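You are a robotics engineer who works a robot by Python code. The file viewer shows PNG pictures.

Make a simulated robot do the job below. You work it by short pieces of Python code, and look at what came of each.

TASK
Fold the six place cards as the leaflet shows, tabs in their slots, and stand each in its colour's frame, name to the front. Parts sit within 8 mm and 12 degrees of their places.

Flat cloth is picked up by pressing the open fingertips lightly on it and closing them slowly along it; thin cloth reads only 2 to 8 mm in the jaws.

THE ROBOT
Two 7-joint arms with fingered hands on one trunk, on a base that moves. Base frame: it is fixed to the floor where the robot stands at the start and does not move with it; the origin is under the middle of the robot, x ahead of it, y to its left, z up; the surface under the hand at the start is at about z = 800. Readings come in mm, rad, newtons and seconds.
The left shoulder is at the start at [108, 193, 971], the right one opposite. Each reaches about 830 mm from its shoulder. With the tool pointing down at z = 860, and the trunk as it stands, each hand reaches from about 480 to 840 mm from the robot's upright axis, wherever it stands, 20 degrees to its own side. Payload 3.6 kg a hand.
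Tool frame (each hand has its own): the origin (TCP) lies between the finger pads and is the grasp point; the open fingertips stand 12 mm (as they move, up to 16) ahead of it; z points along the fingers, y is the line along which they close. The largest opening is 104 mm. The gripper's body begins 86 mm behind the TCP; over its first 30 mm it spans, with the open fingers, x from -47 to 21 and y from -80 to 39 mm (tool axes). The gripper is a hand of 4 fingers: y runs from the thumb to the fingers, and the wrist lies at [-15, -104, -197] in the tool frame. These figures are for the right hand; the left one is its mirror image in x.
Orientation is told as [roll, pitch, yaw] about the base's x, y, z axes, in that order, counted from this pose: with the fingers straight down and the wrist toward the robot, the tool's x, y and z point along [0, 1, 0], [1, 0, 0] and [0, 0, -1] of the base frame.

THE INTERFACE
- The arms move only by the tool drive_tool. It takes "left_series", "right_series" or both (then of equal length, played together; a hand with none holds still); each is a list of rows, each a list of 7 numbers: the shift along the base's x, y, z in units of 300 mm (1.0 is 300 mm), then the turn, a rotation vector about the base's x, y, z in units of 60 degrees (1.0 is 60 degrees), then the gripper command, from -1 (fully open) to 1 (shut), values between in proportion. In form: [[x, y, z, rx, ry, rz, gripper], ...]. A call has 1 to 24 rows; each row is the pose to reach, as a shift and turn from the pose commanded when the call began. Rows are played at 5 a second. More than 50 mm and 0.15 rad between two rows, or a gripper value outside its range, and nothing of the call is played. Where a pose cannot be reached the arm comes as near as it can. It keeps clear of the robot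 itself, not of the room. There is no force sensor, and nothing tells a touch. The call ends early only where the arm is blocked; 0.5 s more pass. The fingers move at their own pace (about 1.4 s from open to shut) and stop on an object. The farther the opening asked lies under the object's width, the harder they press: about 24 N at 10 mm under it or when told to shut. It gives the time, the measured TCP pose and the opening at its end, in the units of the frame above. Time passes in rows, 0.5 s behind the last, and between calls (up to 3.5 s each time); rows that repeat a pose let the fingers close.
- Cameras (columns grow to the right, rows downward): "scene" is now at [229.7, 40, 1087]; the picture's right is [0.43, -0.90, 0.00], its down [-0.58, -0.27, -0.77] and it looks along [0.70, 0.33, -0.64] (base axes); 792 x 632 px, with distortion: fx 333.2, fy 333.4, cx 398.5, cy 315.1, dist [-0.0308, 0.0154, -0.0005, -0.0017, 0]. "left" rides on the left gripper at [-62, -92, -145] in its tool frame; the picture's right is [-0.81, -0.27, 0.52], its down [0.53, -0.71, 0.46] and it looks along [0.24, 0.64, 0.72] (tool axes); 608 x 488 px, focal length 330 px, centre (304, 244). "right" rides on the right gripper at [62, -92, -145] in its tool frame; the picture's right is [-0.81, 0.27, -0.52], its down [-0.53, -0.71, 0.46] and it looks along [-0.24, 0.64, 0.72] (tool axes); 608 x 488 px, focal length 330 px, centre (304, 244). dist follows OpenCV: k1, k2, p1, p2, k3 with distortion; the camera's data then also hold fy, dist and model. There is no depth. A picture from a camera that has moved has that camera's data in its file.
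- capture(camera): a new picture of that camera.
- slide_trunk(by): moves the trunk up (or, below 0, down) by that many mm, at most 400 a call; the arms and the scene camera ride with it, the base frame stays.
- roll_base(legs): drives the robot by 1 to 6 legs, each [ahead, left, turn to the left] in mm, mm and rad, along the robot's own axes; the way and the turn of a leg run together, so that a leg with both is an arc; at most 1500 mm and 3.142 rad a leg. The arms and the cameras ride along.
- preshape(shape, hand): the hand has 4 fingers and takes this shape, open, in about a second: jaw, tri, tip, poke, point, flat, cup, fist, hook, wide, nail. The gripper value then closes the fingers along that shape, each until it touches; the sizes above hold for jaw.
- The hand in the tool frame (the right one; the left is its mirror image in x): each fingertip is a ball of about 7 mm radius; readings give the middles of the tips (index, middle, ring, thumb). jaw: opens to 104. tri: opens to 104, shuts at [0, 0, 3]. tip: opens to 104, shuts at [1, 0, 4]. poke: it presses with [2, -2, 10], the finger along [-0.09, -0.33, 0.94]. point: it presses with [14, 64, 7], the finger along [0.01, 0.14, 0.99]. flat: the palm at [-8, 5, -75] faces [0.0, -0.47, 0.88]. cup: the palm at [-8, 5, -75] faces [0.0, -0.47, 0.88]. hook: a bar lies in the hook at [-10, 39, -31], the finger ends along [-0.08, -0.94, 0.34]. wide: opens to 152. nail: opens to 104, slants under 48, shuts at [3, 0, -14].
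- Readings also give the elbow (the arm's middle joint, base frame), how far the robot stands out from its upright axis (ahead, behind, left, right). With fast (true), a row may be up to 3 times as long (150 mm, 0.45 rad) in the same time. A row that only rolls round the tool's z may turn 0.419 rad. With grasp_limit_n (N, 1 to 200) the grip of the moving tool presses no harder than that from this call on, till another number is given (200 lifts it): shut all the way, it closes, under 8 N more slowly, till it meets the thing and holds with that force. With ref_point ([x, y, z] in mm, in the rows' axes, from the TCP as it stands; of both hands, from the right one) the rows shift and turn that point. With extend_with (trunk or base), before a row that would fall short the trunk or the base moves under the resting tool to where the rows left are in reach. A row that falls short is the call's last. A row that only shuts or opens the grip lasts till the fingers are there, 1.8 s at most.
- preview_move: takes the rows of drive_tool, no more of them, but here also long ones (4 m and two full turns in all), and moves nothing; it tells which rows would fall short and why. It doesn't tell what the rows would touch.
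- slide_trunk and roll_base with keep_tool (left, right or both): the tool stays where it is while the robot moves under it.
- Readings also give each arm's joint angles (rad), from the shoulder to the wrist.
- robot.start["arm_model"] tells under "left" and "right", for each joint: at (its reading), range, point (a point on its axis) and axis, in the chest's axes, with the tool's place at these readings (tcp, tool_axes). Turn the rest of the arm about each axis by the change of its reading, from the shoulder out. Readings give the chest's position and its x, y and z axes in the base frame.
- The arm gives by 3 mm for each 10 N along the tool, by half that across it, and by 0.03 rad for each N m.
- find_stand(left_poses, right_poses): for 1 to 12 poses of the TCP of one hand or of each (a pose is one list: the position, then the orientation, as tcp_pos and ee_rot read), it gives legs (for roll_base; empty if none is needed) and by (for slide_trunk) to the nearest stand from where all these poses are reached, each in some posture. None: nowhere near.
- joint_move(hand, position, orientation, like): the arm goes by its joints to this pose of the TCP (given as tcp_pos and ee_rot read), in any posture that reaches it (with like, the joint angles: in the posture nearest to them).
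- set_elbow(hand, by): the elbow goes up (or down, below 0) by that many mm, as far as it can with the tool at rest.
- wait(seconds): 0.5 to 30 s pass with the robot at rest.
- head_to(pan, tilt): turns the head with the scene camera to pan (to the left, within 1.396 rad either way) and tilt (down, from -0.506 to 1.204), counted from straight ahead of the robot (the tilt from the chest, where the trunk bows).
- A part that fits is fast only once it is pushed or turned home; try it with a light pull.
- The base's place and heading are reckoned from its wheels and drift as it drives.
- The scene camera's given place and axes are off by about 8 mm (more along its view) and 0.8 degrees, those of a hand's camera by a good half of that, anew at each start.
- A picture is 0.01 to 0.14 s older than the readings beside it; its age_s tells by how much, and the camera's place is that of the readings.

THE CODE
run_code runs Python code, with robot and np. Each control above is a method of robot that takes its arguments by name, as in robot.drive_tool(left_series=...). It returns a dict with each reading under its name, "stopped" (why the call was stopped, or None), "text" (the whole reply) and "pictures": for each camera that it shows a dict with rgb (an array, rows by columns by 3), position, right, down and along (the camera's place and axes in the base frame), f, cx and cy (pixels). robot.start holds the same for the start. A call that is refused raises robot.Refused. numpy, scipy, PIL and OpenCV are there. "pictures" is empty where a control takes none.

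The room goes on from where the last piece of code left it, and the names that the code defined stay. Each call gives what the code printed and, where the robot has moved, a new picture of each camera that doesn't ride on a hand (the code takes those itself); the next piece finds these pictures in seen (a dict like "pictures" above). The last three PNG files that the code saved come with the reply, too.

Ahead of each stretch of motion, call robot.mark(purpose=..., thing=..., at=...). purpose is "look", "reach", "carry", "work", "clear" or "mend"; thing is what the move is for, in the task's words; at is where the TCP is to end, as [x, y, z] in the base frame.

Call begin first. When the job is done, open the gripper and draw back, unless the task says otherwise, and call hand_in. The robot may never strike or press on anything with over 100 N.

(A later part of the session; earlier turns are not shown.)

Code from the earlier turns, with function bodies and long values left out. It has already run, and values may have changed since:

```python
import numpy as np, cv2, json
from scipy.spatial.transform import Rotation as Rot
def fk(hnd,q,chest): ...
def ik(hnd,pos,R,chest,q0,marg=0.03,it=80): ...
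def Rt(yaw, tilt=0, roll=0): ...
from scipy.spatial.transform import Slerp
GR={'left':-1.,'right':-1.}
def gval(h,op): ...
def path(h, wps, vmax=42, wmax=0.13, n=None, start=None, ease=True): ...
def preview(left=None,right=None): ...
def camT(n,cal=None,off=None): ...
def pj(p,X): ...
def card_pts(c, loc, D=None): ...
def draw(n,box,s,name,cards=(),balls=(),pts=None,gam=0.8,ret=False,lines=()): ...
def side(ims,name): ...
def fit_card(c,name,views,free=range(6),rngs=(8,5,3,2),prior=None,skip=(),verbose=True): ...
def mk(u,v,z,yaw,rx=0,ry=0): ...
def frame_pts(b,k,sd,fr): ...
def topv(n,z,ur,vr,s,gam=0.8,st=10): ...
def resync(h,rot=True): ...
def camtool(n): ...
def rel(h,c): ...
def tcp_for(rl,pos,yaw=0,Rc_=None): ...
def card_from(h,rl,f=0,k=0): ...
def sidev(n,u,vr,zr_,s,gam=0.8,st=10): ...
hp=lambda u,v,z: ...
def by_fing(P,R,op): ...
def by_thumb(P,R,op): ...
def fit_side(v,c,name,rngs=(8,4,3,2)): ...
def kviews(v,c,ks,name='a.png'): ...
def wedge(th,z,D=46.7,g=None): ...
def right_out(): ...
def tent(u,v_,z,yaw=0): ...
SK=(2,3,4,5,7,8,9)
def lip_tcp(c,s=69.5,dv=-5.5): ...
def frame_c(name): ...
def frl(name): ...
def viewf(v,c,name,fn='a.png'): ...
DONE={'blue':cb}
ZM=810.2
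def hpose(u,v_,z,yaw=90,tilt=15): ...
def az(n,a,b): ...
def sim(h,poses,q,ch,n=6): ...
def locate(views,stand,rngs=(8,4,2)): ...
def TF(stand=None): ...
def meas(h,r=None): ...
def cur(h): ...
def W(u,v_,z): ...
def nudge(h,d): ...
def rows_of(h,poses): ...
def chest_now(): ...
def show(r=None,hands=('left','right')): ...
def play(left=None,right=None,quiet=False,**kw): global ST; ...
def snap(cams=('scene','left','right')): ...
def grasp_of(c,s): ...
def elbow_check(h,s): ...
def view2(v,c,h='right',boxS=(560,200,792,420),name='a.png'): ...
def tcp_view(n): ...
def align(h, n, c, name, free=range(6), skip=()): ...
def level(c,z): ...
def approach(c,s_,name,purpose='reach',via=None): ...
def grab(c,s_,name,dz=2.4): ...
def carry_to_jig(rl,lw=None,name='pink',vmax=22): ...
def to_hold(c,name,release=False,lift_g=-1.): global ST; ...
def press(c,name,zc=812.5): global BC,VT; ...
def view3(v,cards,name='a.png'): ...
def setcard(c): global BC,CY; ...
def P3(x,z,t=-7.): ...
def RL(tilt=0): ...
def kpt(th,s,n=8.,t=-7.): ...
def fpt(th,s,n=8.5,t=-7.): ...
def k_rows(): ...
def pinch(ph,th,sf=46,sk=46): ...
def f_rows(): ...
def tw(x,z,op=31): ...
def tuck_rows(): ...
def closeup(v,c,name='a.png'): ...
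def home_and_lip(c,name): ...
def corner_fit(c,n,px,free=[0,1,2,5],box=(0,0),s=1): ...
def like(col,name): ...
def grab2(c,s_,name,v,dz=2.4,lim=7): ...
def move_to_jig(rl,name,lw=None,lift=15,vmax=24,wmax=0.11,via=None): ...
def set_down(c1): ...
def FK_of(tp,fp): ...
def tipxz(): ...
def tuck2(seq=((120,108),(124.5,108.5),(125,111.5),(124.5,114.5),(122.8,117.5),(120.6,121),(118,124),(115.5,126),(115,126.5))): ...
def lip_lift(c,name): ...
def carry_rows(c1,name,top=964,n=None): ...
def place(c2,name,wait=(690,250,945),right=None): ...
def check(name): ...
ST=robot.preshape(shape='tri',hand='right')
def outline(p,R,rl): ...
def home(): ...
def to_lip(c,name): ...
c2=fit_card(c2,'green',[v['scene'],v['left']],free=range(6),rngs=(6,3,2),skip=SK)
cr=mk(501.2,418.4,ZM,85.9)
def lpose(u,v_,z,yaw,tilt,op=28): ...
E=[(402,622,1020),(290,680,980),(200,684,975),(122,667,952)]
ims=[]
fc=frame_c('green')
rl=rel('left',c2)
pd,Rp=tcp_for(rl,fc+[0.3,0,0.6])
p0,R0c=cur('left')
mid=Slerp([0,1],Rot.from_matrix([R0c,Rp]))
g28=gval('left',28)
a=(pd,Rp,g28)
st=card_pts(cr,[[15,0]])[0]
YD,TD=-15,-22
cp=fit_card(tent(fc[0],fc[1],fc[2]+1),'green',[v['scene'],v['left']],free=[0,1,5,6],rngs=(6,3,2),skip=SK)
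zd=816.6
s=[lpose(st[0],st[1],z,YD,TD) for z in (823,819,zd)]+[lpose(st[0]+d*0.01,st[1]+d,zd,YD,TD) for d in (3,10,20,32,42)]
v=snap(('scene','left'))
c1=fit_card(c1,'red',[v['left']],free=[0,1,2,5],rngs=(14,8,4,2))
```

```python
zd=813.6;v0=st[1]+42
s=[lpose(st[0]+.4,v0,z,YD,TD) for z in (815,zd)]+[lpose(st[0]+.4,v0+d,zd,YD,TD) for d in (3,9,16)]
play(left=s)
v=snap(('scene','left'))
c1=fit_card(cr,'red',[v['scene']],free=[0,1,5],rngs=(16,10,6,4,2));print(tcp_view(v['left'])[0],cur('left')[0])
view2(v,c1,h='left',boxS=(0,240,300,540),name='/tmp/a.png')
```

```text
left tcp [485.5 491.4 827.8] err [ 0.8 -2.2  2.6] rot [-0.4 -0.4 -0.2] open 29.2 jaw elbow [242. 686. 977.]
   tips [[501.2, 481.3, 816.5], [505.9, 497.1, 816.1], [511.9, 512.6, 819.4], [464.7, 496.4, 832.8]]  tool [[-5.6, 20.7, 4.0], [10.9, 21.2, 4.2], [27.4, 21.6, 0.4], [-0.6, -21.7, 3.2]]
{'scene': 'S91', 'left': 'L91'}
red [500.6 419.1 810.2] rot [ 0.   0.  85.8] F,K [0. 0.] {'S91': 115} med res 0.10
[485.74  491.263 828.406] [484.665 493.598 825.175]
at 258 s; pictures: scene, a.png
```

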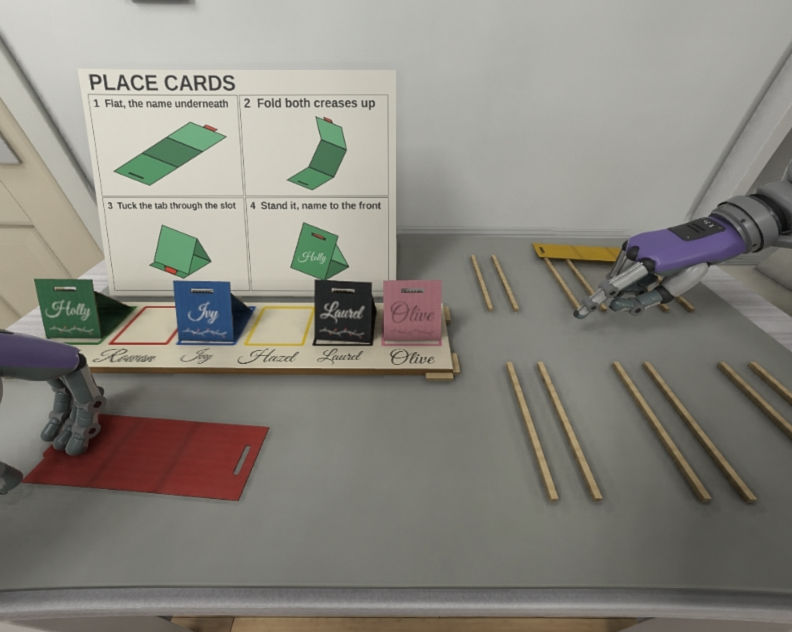

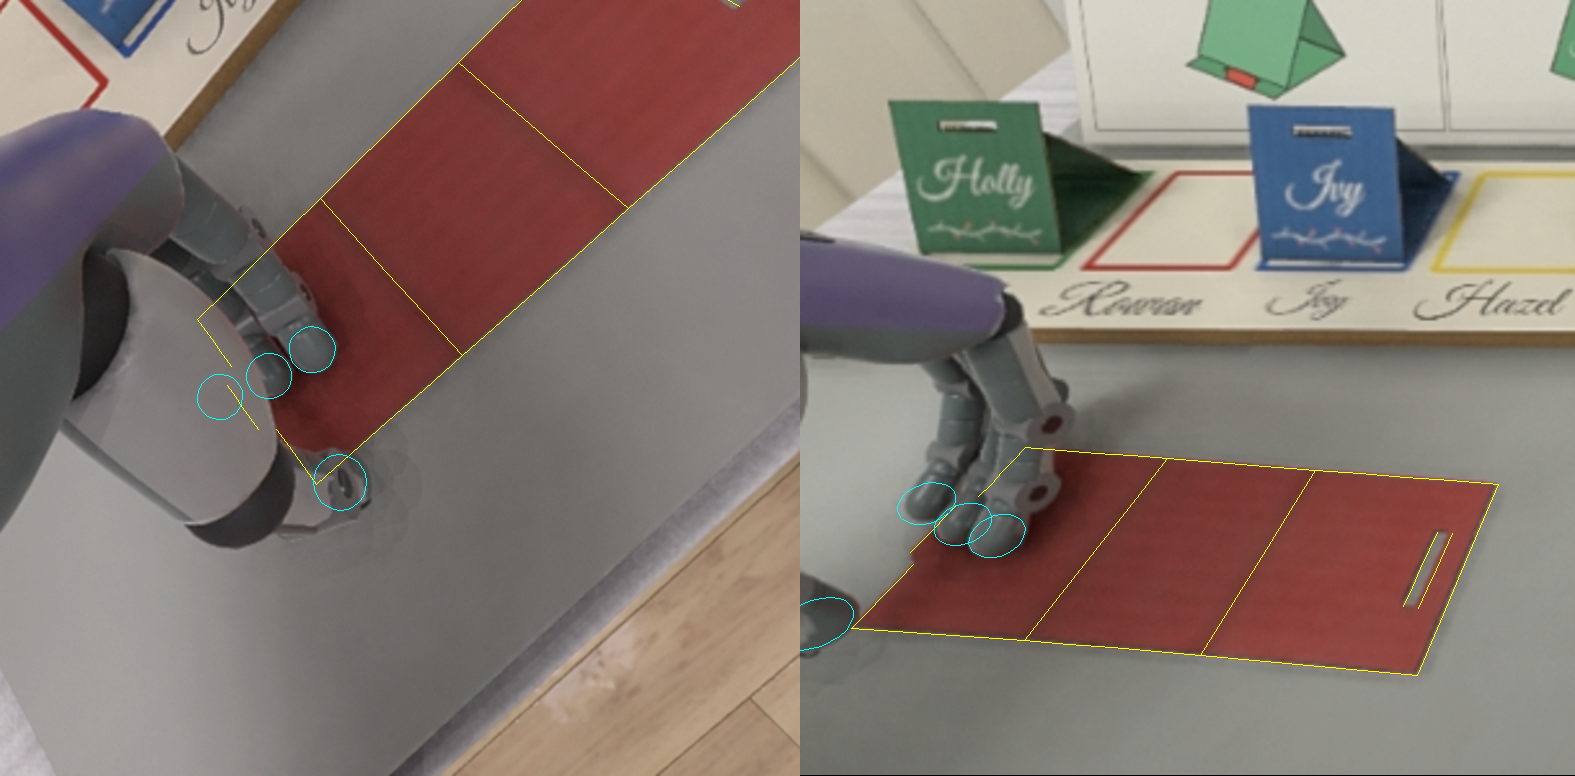

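```python
cr=level(c1,ZM);cr[:2]=501.0,419.0;st=card_pts(cr,[[20,0]])[0]
TIPL=np.array([-14,63,0.7]);YD,TD=-52,18
def lpoint(u,v_,z,yaw=None,tilt=None):
    R=Rt(YD if yaw is None else yaw,TD if tilt is None else tilt);return (np.array([u,v_,z],float)-R@TIPL,R,-1.)
robot.mark(purpose='mend',thing='red place card',at=W(*lpoint(st[0],st[1],816)[0]))
p0,R0c=cur('left');g=GR['left'];h_=lpoint(st[0],st[1]+4,866)
s=path('left',[(p0+[0,0,14],R0c,g),((p0+h_[0])/2+[0,0,18],Rt(-35,-3),g),(h_[0],h_[1],g)],vmax=25,wmax=0.135)
full=s+[lpoint(st[0],st[1],814)]+[lpoint(st[0],vv,814) for vv in (480,520,560,600,632)]
q=np.array(ST['left_joint angles']);ch=chest_now()
for p_,R_,g_ in full:
    q,e=ik('left',p_,R_,ch,q,marg=0.0,it=60);P_=fk('left',q,ch)[2];print(p_.round(),'elbow',P_[3].round(),'wrist',P_[5].round(),'err %.1f'%e,q[[3,5]].round(2))
preview(left=full)
```

```text
[485. 494. 840.] elbow [244. 682. 981.] wrist [ 465.  515. 1061.] err 0.3 [ 2.31 -1.59]
[484. 494. 846.] elbow [227. 683. 978.] wrist [ 452.  524. 1065.] err 0.0 [ 2.33 -1.53]
[483. 495. 850.] elbow [205. 683. 975.] wrist [ 438.  536. 1065.] err 0.0 [ 2.34 -1.45]
[482. 496. 853.] elbow [182. 681. 969.] wrist [ 423.  550. 1062.] err 0.0 [ 2.36 -1.36]
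[480. 496. 854.] elbow [159. 677. 963.] wrist [ 410.  566. 1055.] err 0.0 [ 2.36 -1.26]
[479. 497. 854.] elbow [138. 671. 955.] wrist [ 401.  587. 1043.] err 0.0 [ 2.33 -1.18]
[478. 498. 852.] elbow [124. 666. 947.] wrist [ 395.  606. 1029.] err 0.0 [ 2.3  -1.12]
[477. 498. 850.] elbow [115. 662. 939.] wrist [ 391.  622. 1015.] err 0.0 [ 2.27 -1.1 ]
[476. 499. 847.] elbow [110. 660. 933.] wrist [ 390.  634. 1002.] err 0.0 [ 2.24 -1.09]
[476. 495. 795.] elbow [102. 656. 929.] wrist [390. 630. 950.] err 0.0 [ 2.26 -0.97]
[476. 536. 795.] elbow [102. 656. 926.] wrist [390. 672. 950.] err 0.0 [ 2.12 -1.07]
[476. 576. 795.] elbow [106. 657. 925.] wrist [390. 712. 950.] err 0.0 [ 1.97 -1.17]
[476. 616. 795.] elbow [116. 661. 927.] wrist [390. 752. 950.] err 0.0 [ 1.81 -1.27]
[476. 656. 795.] elbow [130. 666. 930.] wrist [390. 792. 950.] err 0.0 [ 1.63 -1.37]
[476. 688. 795.] elbow [144. 671. 934.] wrist [390. 824. 950.] err 0.0 [ 1.47 -1.44]
every row is in reach
left fingertips at the last pose, as now bent (base frame): [[385.0, 729.0, 797.0], [397.0, 740.0, 797.0], [408.0, 752.0, 801.0], [359.0, 760.0, 785.0]]
at 258 s; pictures: scene
```

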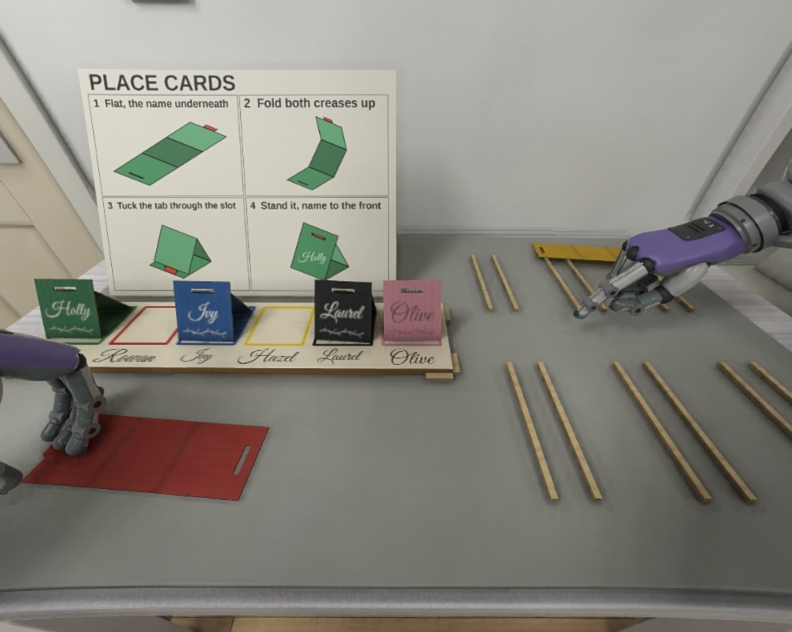

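```python
TD=15;h_=lpoint(st[0],st[1]+4,866)
s=path('left',[(p0+[0,0,14],R0c,g),((p0+h_[0])/2+[0,0,18],Rt(-35,-4),g),(h_[0],h_[1],g)],vmax=25,wmax=0.135)
play(left=s,quiet=True)
ST=robot.preshape(shape='point',hand='left');GR['left']=-1.;show(hands=('left',))
zd=813.8
robot.mark(purpose='work',thing='red place card',at=W(*lpoint(st[0],632,zd)[0]))
s=[lpoint(st[0],st[1]+a_,z) for a_,z in ((3,856),(2,842),(1,830),(0,822),(0,817),(0,zd))]+[lpoint(st[0],st[1]+d,zd) for d in (3,9,17,24)]
play(left=s)
v=snap(('scene','left'))
c1=fit_card(cr,'red',[v['scene']],free=[0,1,5],rngs=(22,16,10,6,4,2))
view2(v,c1,h='left',boxS=(0,240,300,540),name='/tmp/a.png')
```

```text
left tcp [475.4 498.5 849.4] err [-0.5 -1.1 -1. ] rot [-0.2 -0.3  0.1] open 0.2 point elbow [116. 663. 929.]
   tips [[501.6, 441.4, 867.2], [469.7, 521.2, 900.5], [480.0, 534.1, 904.6], [476.8, 468.4, 884.4]]  tool [[-14.6, 63.7, -1.1], [9.6, -7.1, -54.9], [25.7, -9.7, -59.8], [-17.4, 33.0, -27.3]]
left tcp [477.  520.4 797.8] err [ 1.1  0.8 -0.4] rot [-0.2 -0.2 -0. ] open 0.2 point elbow [107. 660. 927.]
   tips [[504.7, 462.8, 816.0], [470.5, 542.9, 851.7], [480.8, 556.5, 855.0], [477.1, 492.0, 831.5]]  tool [[-13.6, 65.1, -1.1], [8.7, -6.8, -57.7], [25.2, -10.1, -62.0], [-17.4, 30.5, -26.6]]
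{'scene': 'S92', 'left': 'L92'}
red [500.7 419.1 810.2] rot [ 0.   0.  85.8] F,K [0. 0.] {'S92': 117} med res 0.14
at 264 s; pictures: scene, a.png
```

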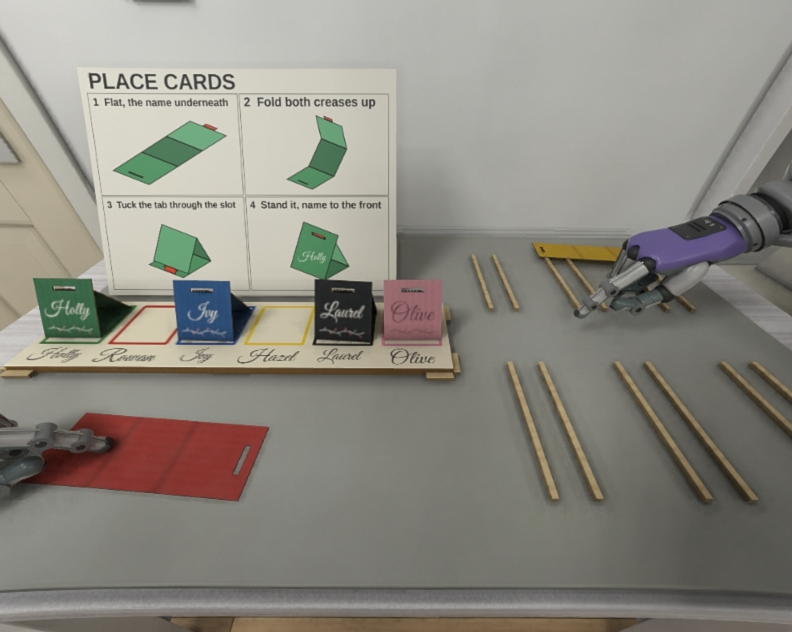

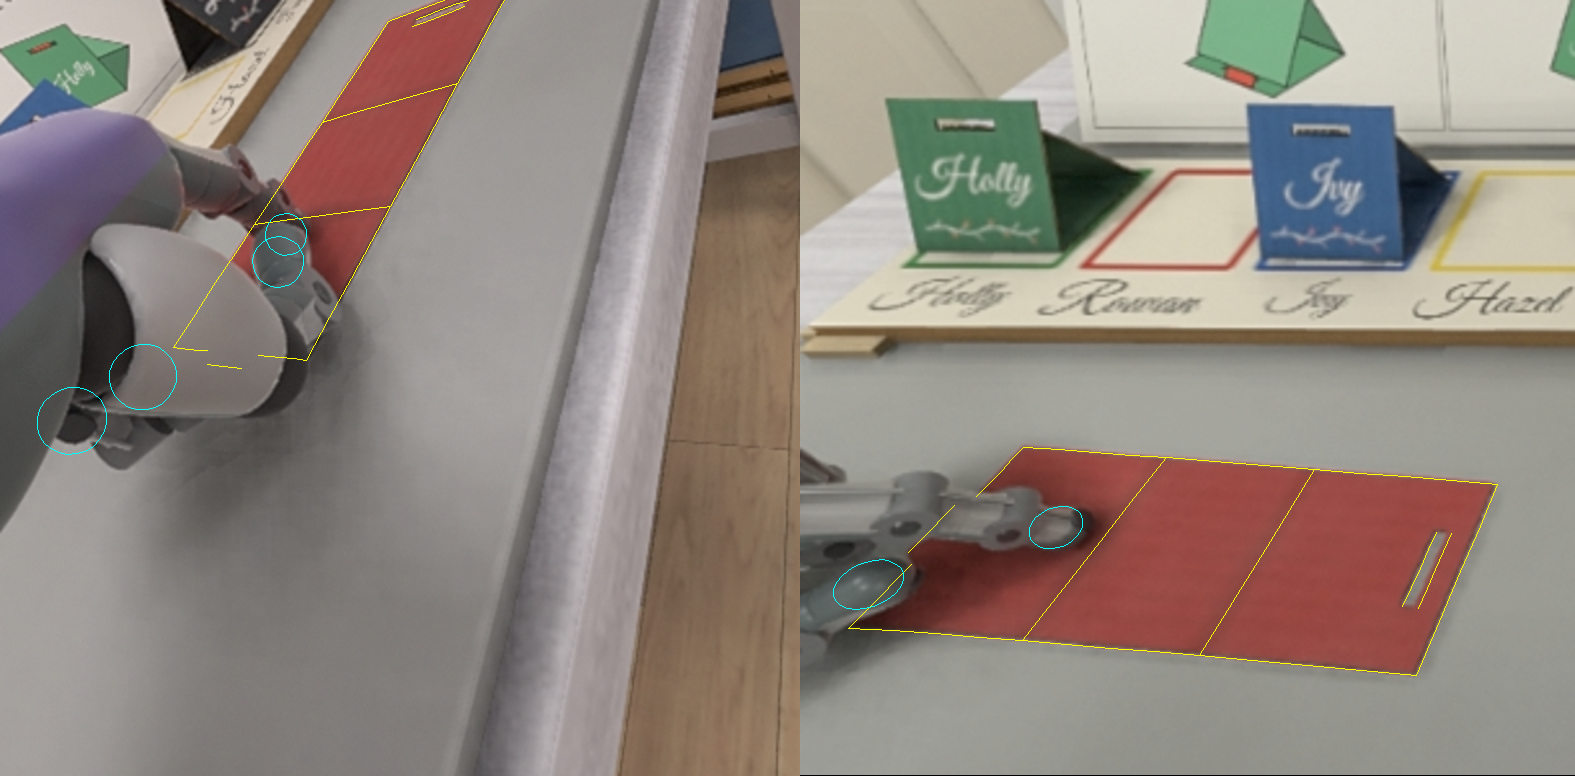

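```python
zd=810.8;v0=st[1]+24
s=[lpoint(st[0],v0,812),lpoint(st[0],v0,zd)]+[lpoint(st[0],v0+d,zd) for d in (3,8,12)]
play(left=s)
v=snap(('scene','left'))
c1=fit_card(cr,'red',[v['scene']],free=[0,1,5],rngs=(16,10,6,4,2))
view2(v,c1,h='left',boxS=(0,240,300,540),name='/tmp/a.png')
```

```text
left tcp [475.9 529.7 795.9] err [ 0.  -2.   0.7] rot [-0.5 -0.2 -0. ] open 0.2 point elbow [109. 658. 926.]
   tips [[503.7, 472.1, 814.4], [469.4, 552.4, 849.7], [479.7, 566.0, 852.9], [476.0, 501.5, 829.7]]  tool [[-13.6, 65.1, -1.1], [8.7, -6.8, -57.7], [25.2, -10.1, -62.0], [-17.4, 30.5, -26.6]]
{'scene': 'S93', 'left': 'L93'}
red [500.6 419.4 810.2] rot [ 0.   0.  85.8] F,K [0. 0.] {'S93': 121} med res 0.15
at 266 s; pictures: scene, a.png
```

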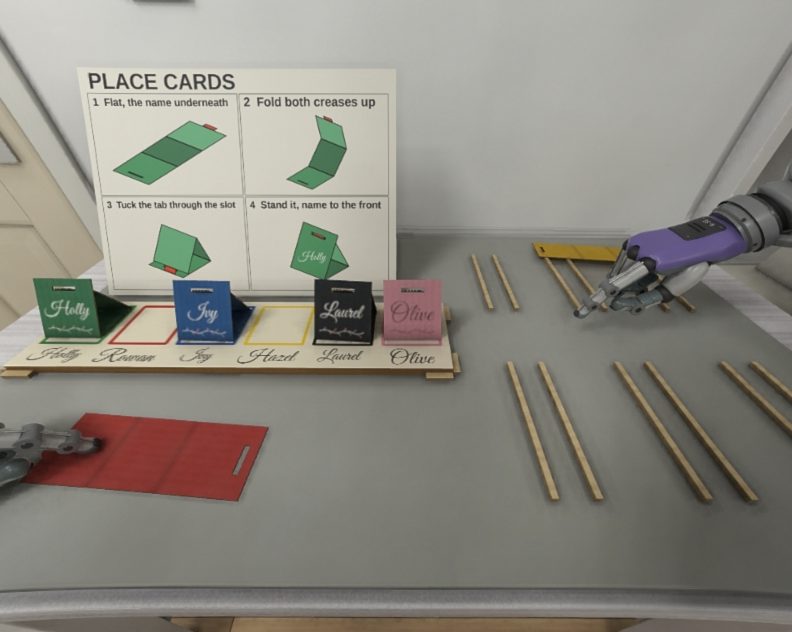

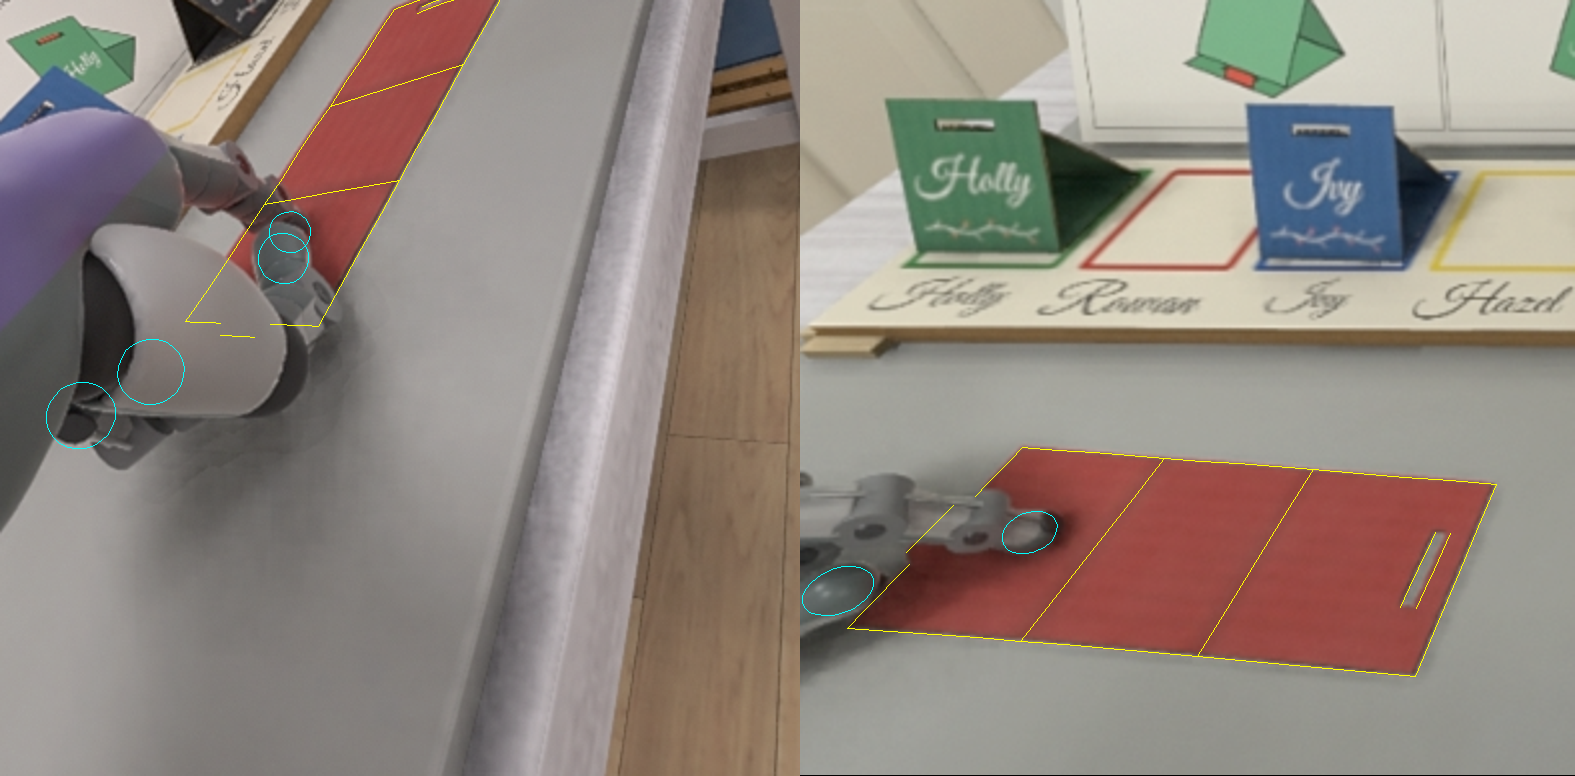

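```python
cr=mk(500.9,419.2,ZM,85.8);YP,TP=85.8-180,-3.5;gol=gval('left',83)
def lpush(s_,z,yaw=None):
    R=Rt(YP if yaw is None else yaw,TP);q_=card_pts(cr,[[s_,0]])[0]
    return (np.array([q_[0],q_[1],z])-R@np.array([0,48.5,4.0]),R,gol)
p0,R0c=cur('left');h_=lpush(-112,848)
s=path('left',[(p0+[0,-3,22],R0c,-1.),((p0+h_[0])/2+[0,0,26],Rt(-74,6),-1.),(h_[0],h_[1],-1.)],vmax=30,wmax=0.135)
full=s+[lpush(-112,813)]+[lpush(x,813) for x in (-70,-30,10,50,88)]
q=np.array(ST['left_joint angles']);ch=chest_now()
for p_,R_,g_ in full:
    q,e=ik('left',p_,R_,ch,q,marg=0.0,it=60);P_=fk('left',q,ch)[2];print(p_.round(),'elbow',P_[3].round(),'wrist',P_[5].round(),'err %.1f'%e,q[[3,5]].round(2))
preview(left=full)
```

```text
[476. 529. 815.] elbow [109. 659. 928.] wrist [394. 658. 978.] err 0.0 [ 2.16 -1.13]
[477. 518. 829.] elbow [127. 667. 934.] wrist [409. 649. 998.] err 0.0 [ 2.15 -1.2 ]
[480. 491. 841.] elbow [157. 675. 945.] wrist [ 432.  621. 1017.] err 0.0 [ 2.18 -1.24]
[484. 457. 849.] elbow [195. 682. 957.] wrist [ 456.  583. 1032.] err 0.0 [ 2.21 -1.26]
[488. 427. 852.] elbow [233. 683. 970.] wrist [ 477.  546. 1041.] err 0.0 [ 2.23 -1.27]
[491. 399. 854.] elbow [270. 679. 983.] wrist [ 494.  508. 1049.] err 0.0 [ 2.24 -1.27]
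[494. 375. 855.] elbow [305. 671. 995.] wrist [ 508.  474. 1055.] err 0.0 [ 2.24 -1.28]
[496. 356. 855.] elbow [ 332.  661. 1004.] wrist [ 518.  446. 1058.] err 0.0 [ 2.23 -1.28]
[496. 356. 820.] elbow [329. 664. 994.] wrist [ 518.  446. 1023.] err 0.0 [ 2.26 -1.21]
[499. 397. 820.] elbow [301. 673. 986.] wrist [ 521.  488. 1023.] err 0.0 [ 2.2 -1.3]
[502. 437. 820.] elbow [280. 678. 981.] wrist [ 524.  528. 1023.] err 0.0 [ 2.12 -1.38]
[505. 477. 820.] elbow [264. 680. 977.] wrist [ 527.  568. 1023.] err 0.0 [ 2.03 -1.47]
[508. 517. 820.] elbow [254. 682. 974.] wrist [ 530.  608. 1023.] err 0.0 [ 1.92 -1.55]
[511. 555. 820.] elbow [250. 682. 973.] wrist [ 533.  646. 1023.] err 0.0 [ 1.8  -1.63]
every row is in reach
left fingertips at the last pose, as now bent (base frame): [[418.0, 555.0, 816.0], [436.0, 624.0, 877.0], [452.0, 628.0, 882.0], [412.0, 587.0, 844.0]]
at 266 s; pictures: scene
```

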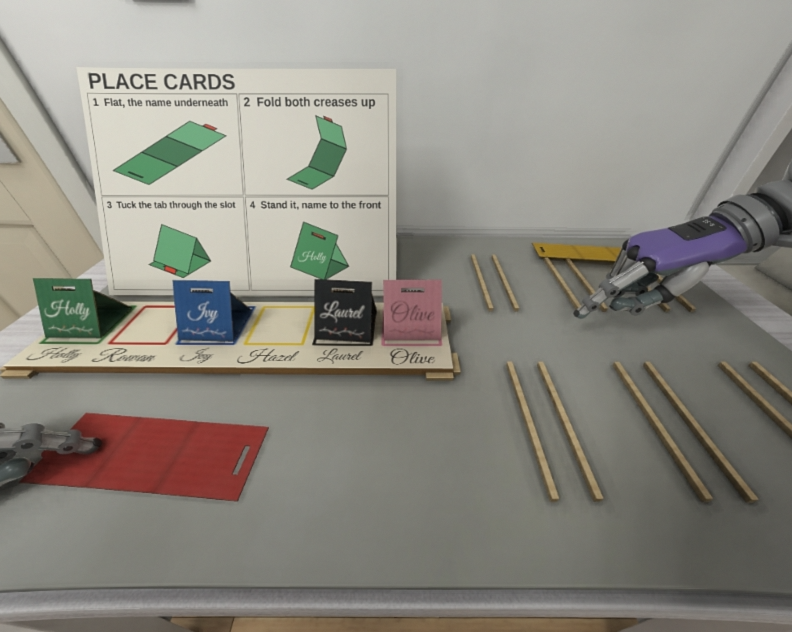

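```python
robot.mark(purpose='mend',thing='red place card',at=W(*lpush(-112,813)[0]))
play(left=s,quiet=True)
ST=robot.preshape(shape='tri',hand='left');GR['left']=-1.
play(left=[lpush(-112,z) for z in (841,831,824,822)])
v=snap(('scene','left'))
c1=fit_card(cr,'red',[v['left']],free=[0,1,2,5],rngs=(6,4,2));print(tcp_view(v['left'])[0],cur('left')[0])
view2(v,c1,h='left',boxS=(60,280,340,560),name='/tmp/a.png')
```

```text
left tcp [497.  355.1 827.3] err [ 0.8 -0.5 -1.7] rot [ 0.1  0.2 -0. ] open 81.8 tri elbow [332. 661. 999.]
   tips [[484.0, 307.4, 820.6], [502.6, 306.5, 821.1], [522.9, 357.7, 882.5], [500.3, 403.3, 827.7]]  tool [[-9.4, 48.8, 3.7], [9.2, 48.3, 3.2], [25.5, -7.9, -54.9], [-0.2, -48.3, 2.6]]
{'scene': 'S94', 'left': 'L94'}
red [499.7 421.1 810.5] rot [ 0.   0.  85.7] F,K [0. 0.] {'L94': 55} med res 0.06
[496.273 354.853 828.453] [496.225 355.537 828.953]
at 270 s; pictures: scene, a.png
```

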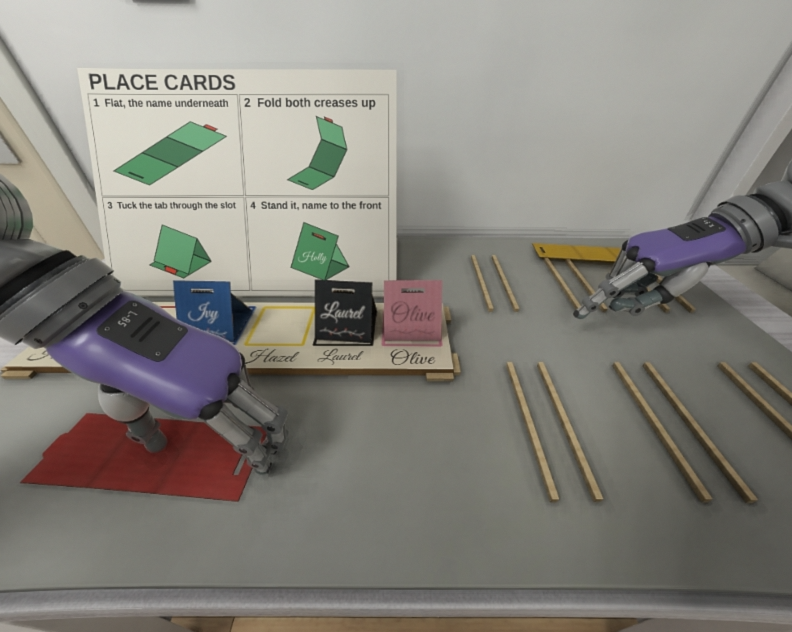

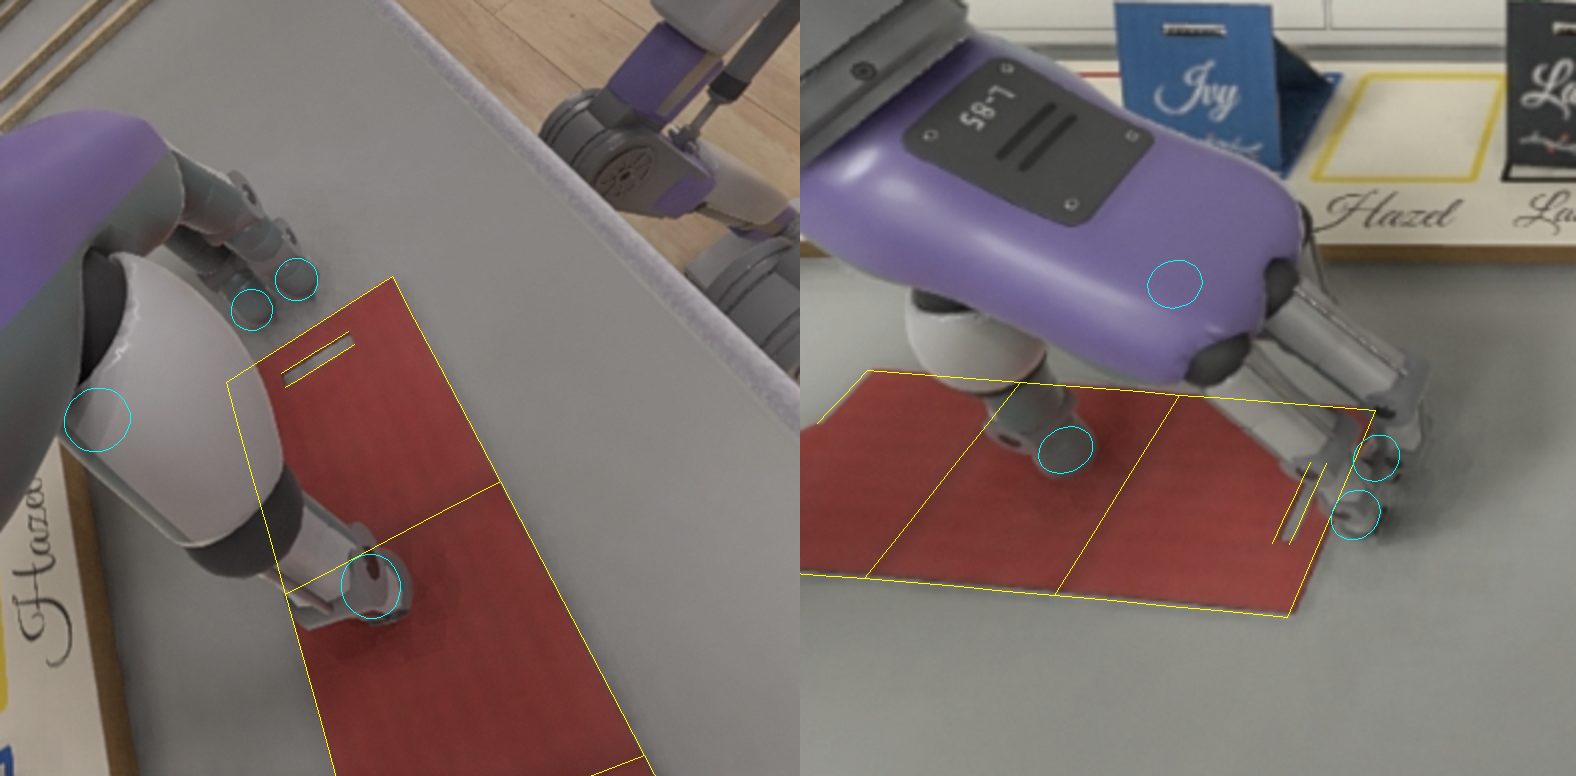

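```python
zp=814.0
robot.mark(purpose='work',thing='red place card',at=W(*lpush(88,zp)[0]))
play(left=[lpush(-112,818),lpush(-111.5,zp)]+[lpush(x,zp) for x in (-108,-103,-96,-88,-81)])
v=snap(('scene','left'));c1=cr.copy();c1[1]+=22;c1[0]+=1.6
c1=fit_card(c1,'red',[v['left']],free=[0,1,2,5],rngs=(14,8,4,2));print(tcp_view(v['left'])[0],cur('left')[0])
view2(v,c1,h='left',boxS=(0,280,280,560),name='/tmp/a.png')
```

```text
left tcp [497.9 382.8 822.5] err [-0.6 -3.6  1.5] rot [-0.9 -0.2  0.1] open 83.0 tri elbow [307. 672. 989.]
   tips [[485.1, 335.0, 816.5], [503.9, 332.1, 816.2], [523.4, 386.4, 877.8], [501.1, 431.1, 822.1]]  tool [[-9.4, 48.8, 3.7], [9.6, 50.4, 4.0], [25.5, -7.9, -54.9], [-0.2, -48.3, 2.6]]
{'scene': 'S95', 'left': 'L95'}
red [503.8 437.1 809.6] rot [ 0.   0.  83.8] F,K [0. 0.] {'L95': 61} med res 0.10
[498.252 383.317 822.588] [498.495 386.454 820.953]
at 272 s; pictures: scene, a.png
```

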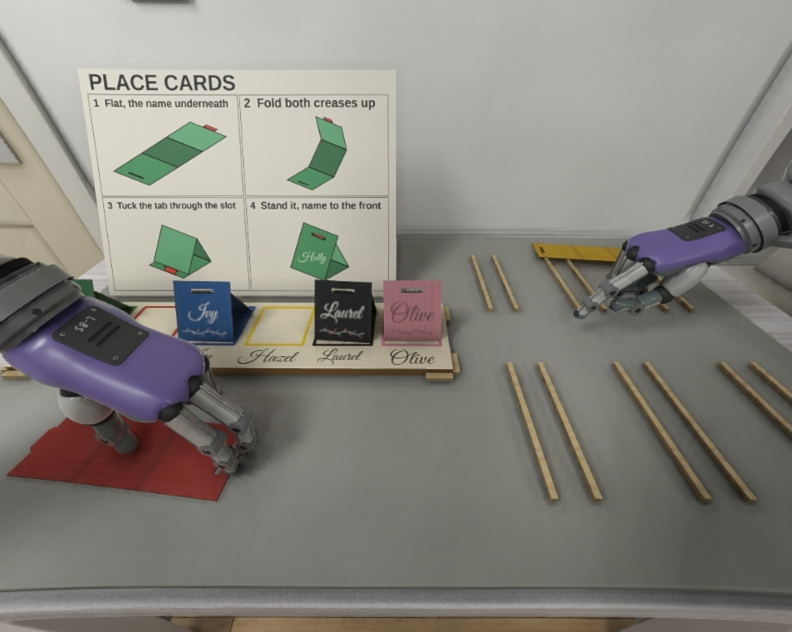

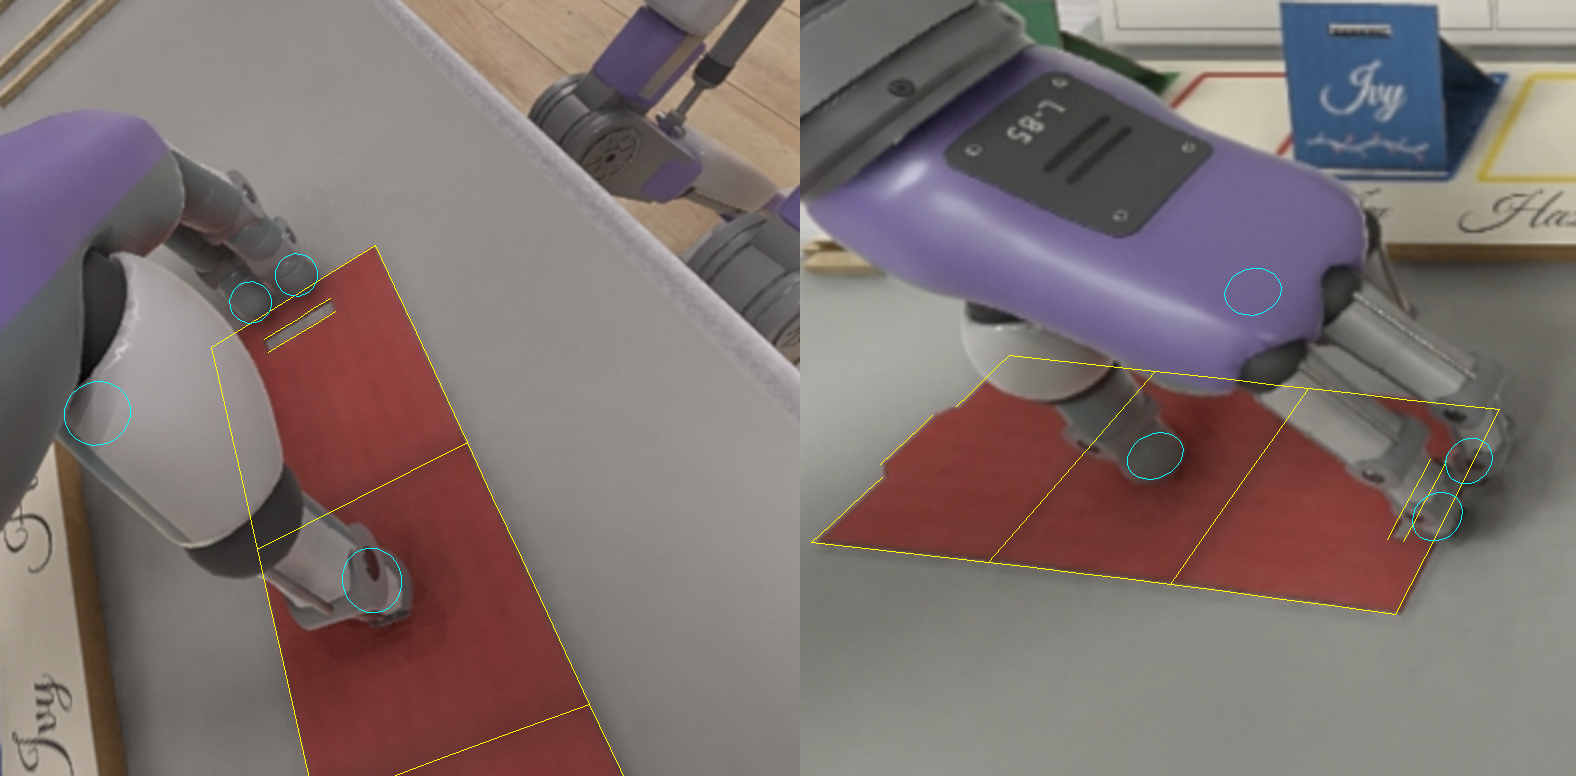

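```python
s=[lpush(x,zp,yaw) for x,yaw in ((-77,-93),(-69,-92),(-58,-91),(-45,-90.5),(-31,-90.5),(-17,-90.5),(-6,-90.5))]
play(left=s)
v=snap(('scene','left'));c1=mk(508,512,809.7,85)
c1=fit_card(c1,'red',[v['left']],free=[0,1,2,5],rngs=(14,8,4,2));print(tcp_view(v['left'])[0],cur('left')[0])
view2(v,c1,h='left',boxS=(0,280,280,560),name='/tmp/a.png')
```

```text
left tcp [502.5 457.1 822.4] err [ 1.7 -4.3  1.4] rot [-0.9 -0.4 -0.1] open 81.6 tri elbow [261. 679. 978.]
   tips [[492.6, 408.6, 816.4], [511.5, 408.0, 816.2], [527.7, 462.3, 877.8], [502.9, 505.5, 822.0]]  tool [[-9.4, 48.8, 3.7], [9.5, 49.3, 4.1], [25.5, -7.9, -54.9], [-0.2, -48.3, 2.6]]
{'scene': 'S96', 'left': 'L96'}
red [482.9 495.  796.6] rot [  0.    0.  100.7] F,K [0. 0.] {'L96': 62} med res 0.07
[501.551 456.21  822.52 ] [500.881 461.38  820.953]
at 274 s; pictures: scene, a.png
```

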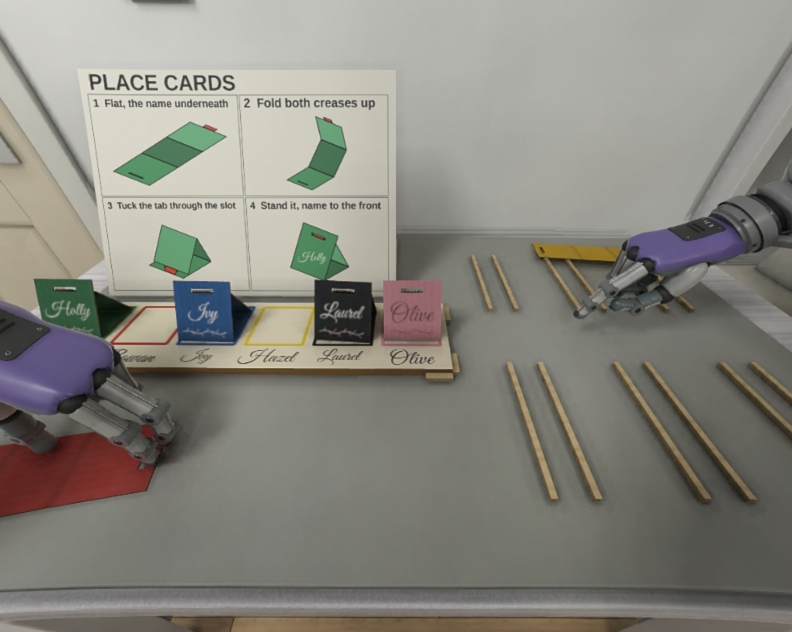

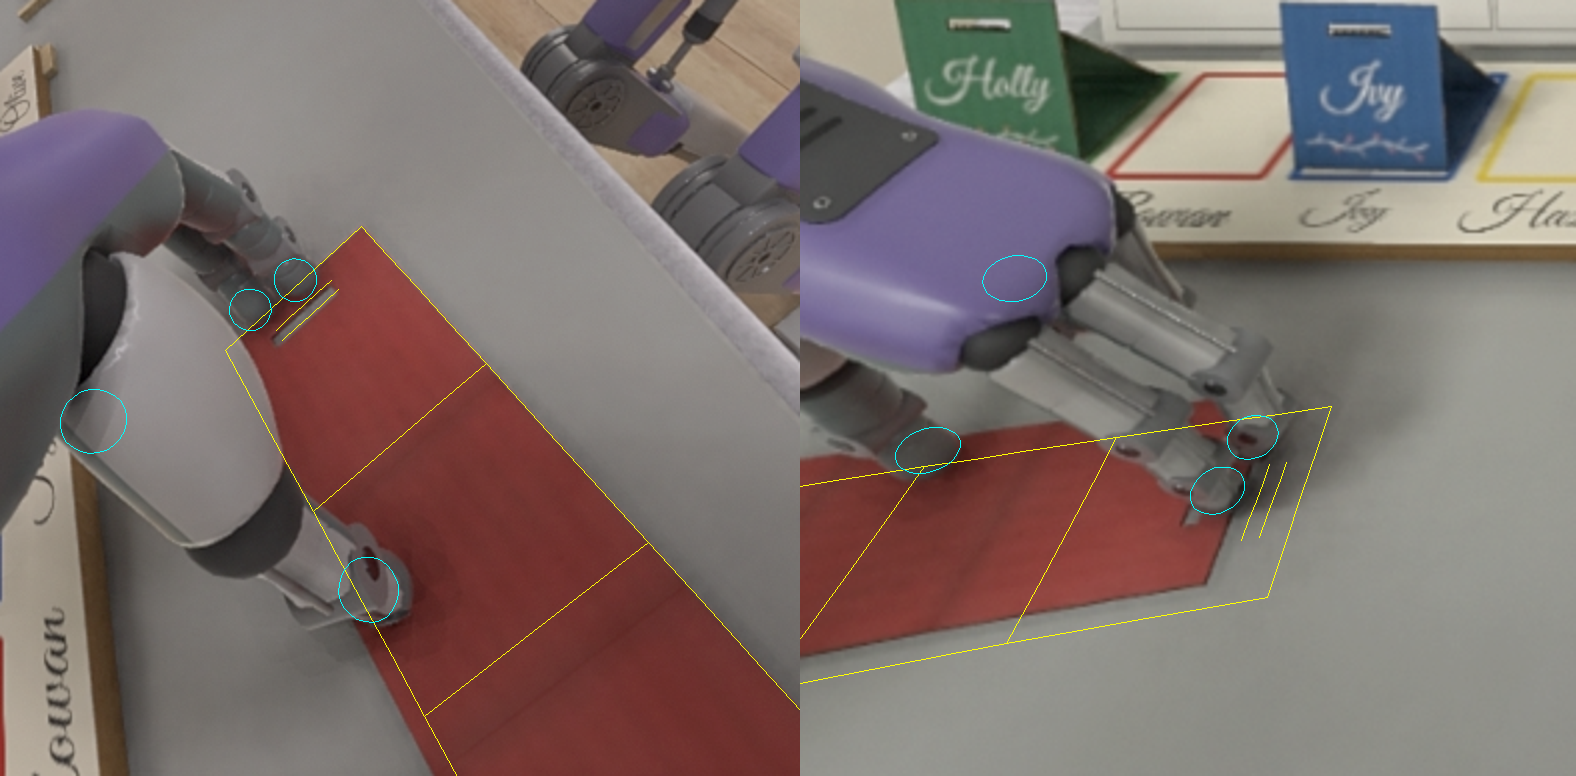

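```python
c1=fit_card(mk(484,509,809.7,100.7),'red',[v['left'],v['scene']],free=[0,1,5],rngs=(10,6,4,2))
c1l=fit_card(c1,'red',[v['left']],free=[0,1,5],rngs=(4,2))
def in_card(c,P): return (np.atleast_2d(P)-c[:3])@Rot.from_rotvec(c[3:6]).as_matrix()
pv,Rv=tcp_view(v['left']);T_=pv+np.array(ST['left_fingertips'])@Rv.T
print(in_card(c1l,T_).round(1))
side([draw(v['left'],(240,190,350,300),8,None,[c1l],[],gam=0.7,ret=True),draw('L95',(240,190,350,300),8,None,[],[],gam=0.7,ret=True)],'/tmp/a.png')
draw(v['scene'],(90,400,220,510),8,'/tmp/b.png',[c1],[])
```

```text
red [480.8 506.5 809.7] rot [  0.    0.  100.7] F,K [0. 0.] {'L96': 59, 'S96': 45} med res 0.19
red [480.7 506.5 809.7] rot [  0.    0.  100.7] F,K [0. 0.] {'L96': 60} med res 0.06
[[ -99.2    7.4    6.8]
 [-103.3  -11.     6.5]
 [ -52.9  -36.8   68.2]
 [  -5.8  -20.3   12.4]]
at 274 s; pictures: a.png, b.png
```

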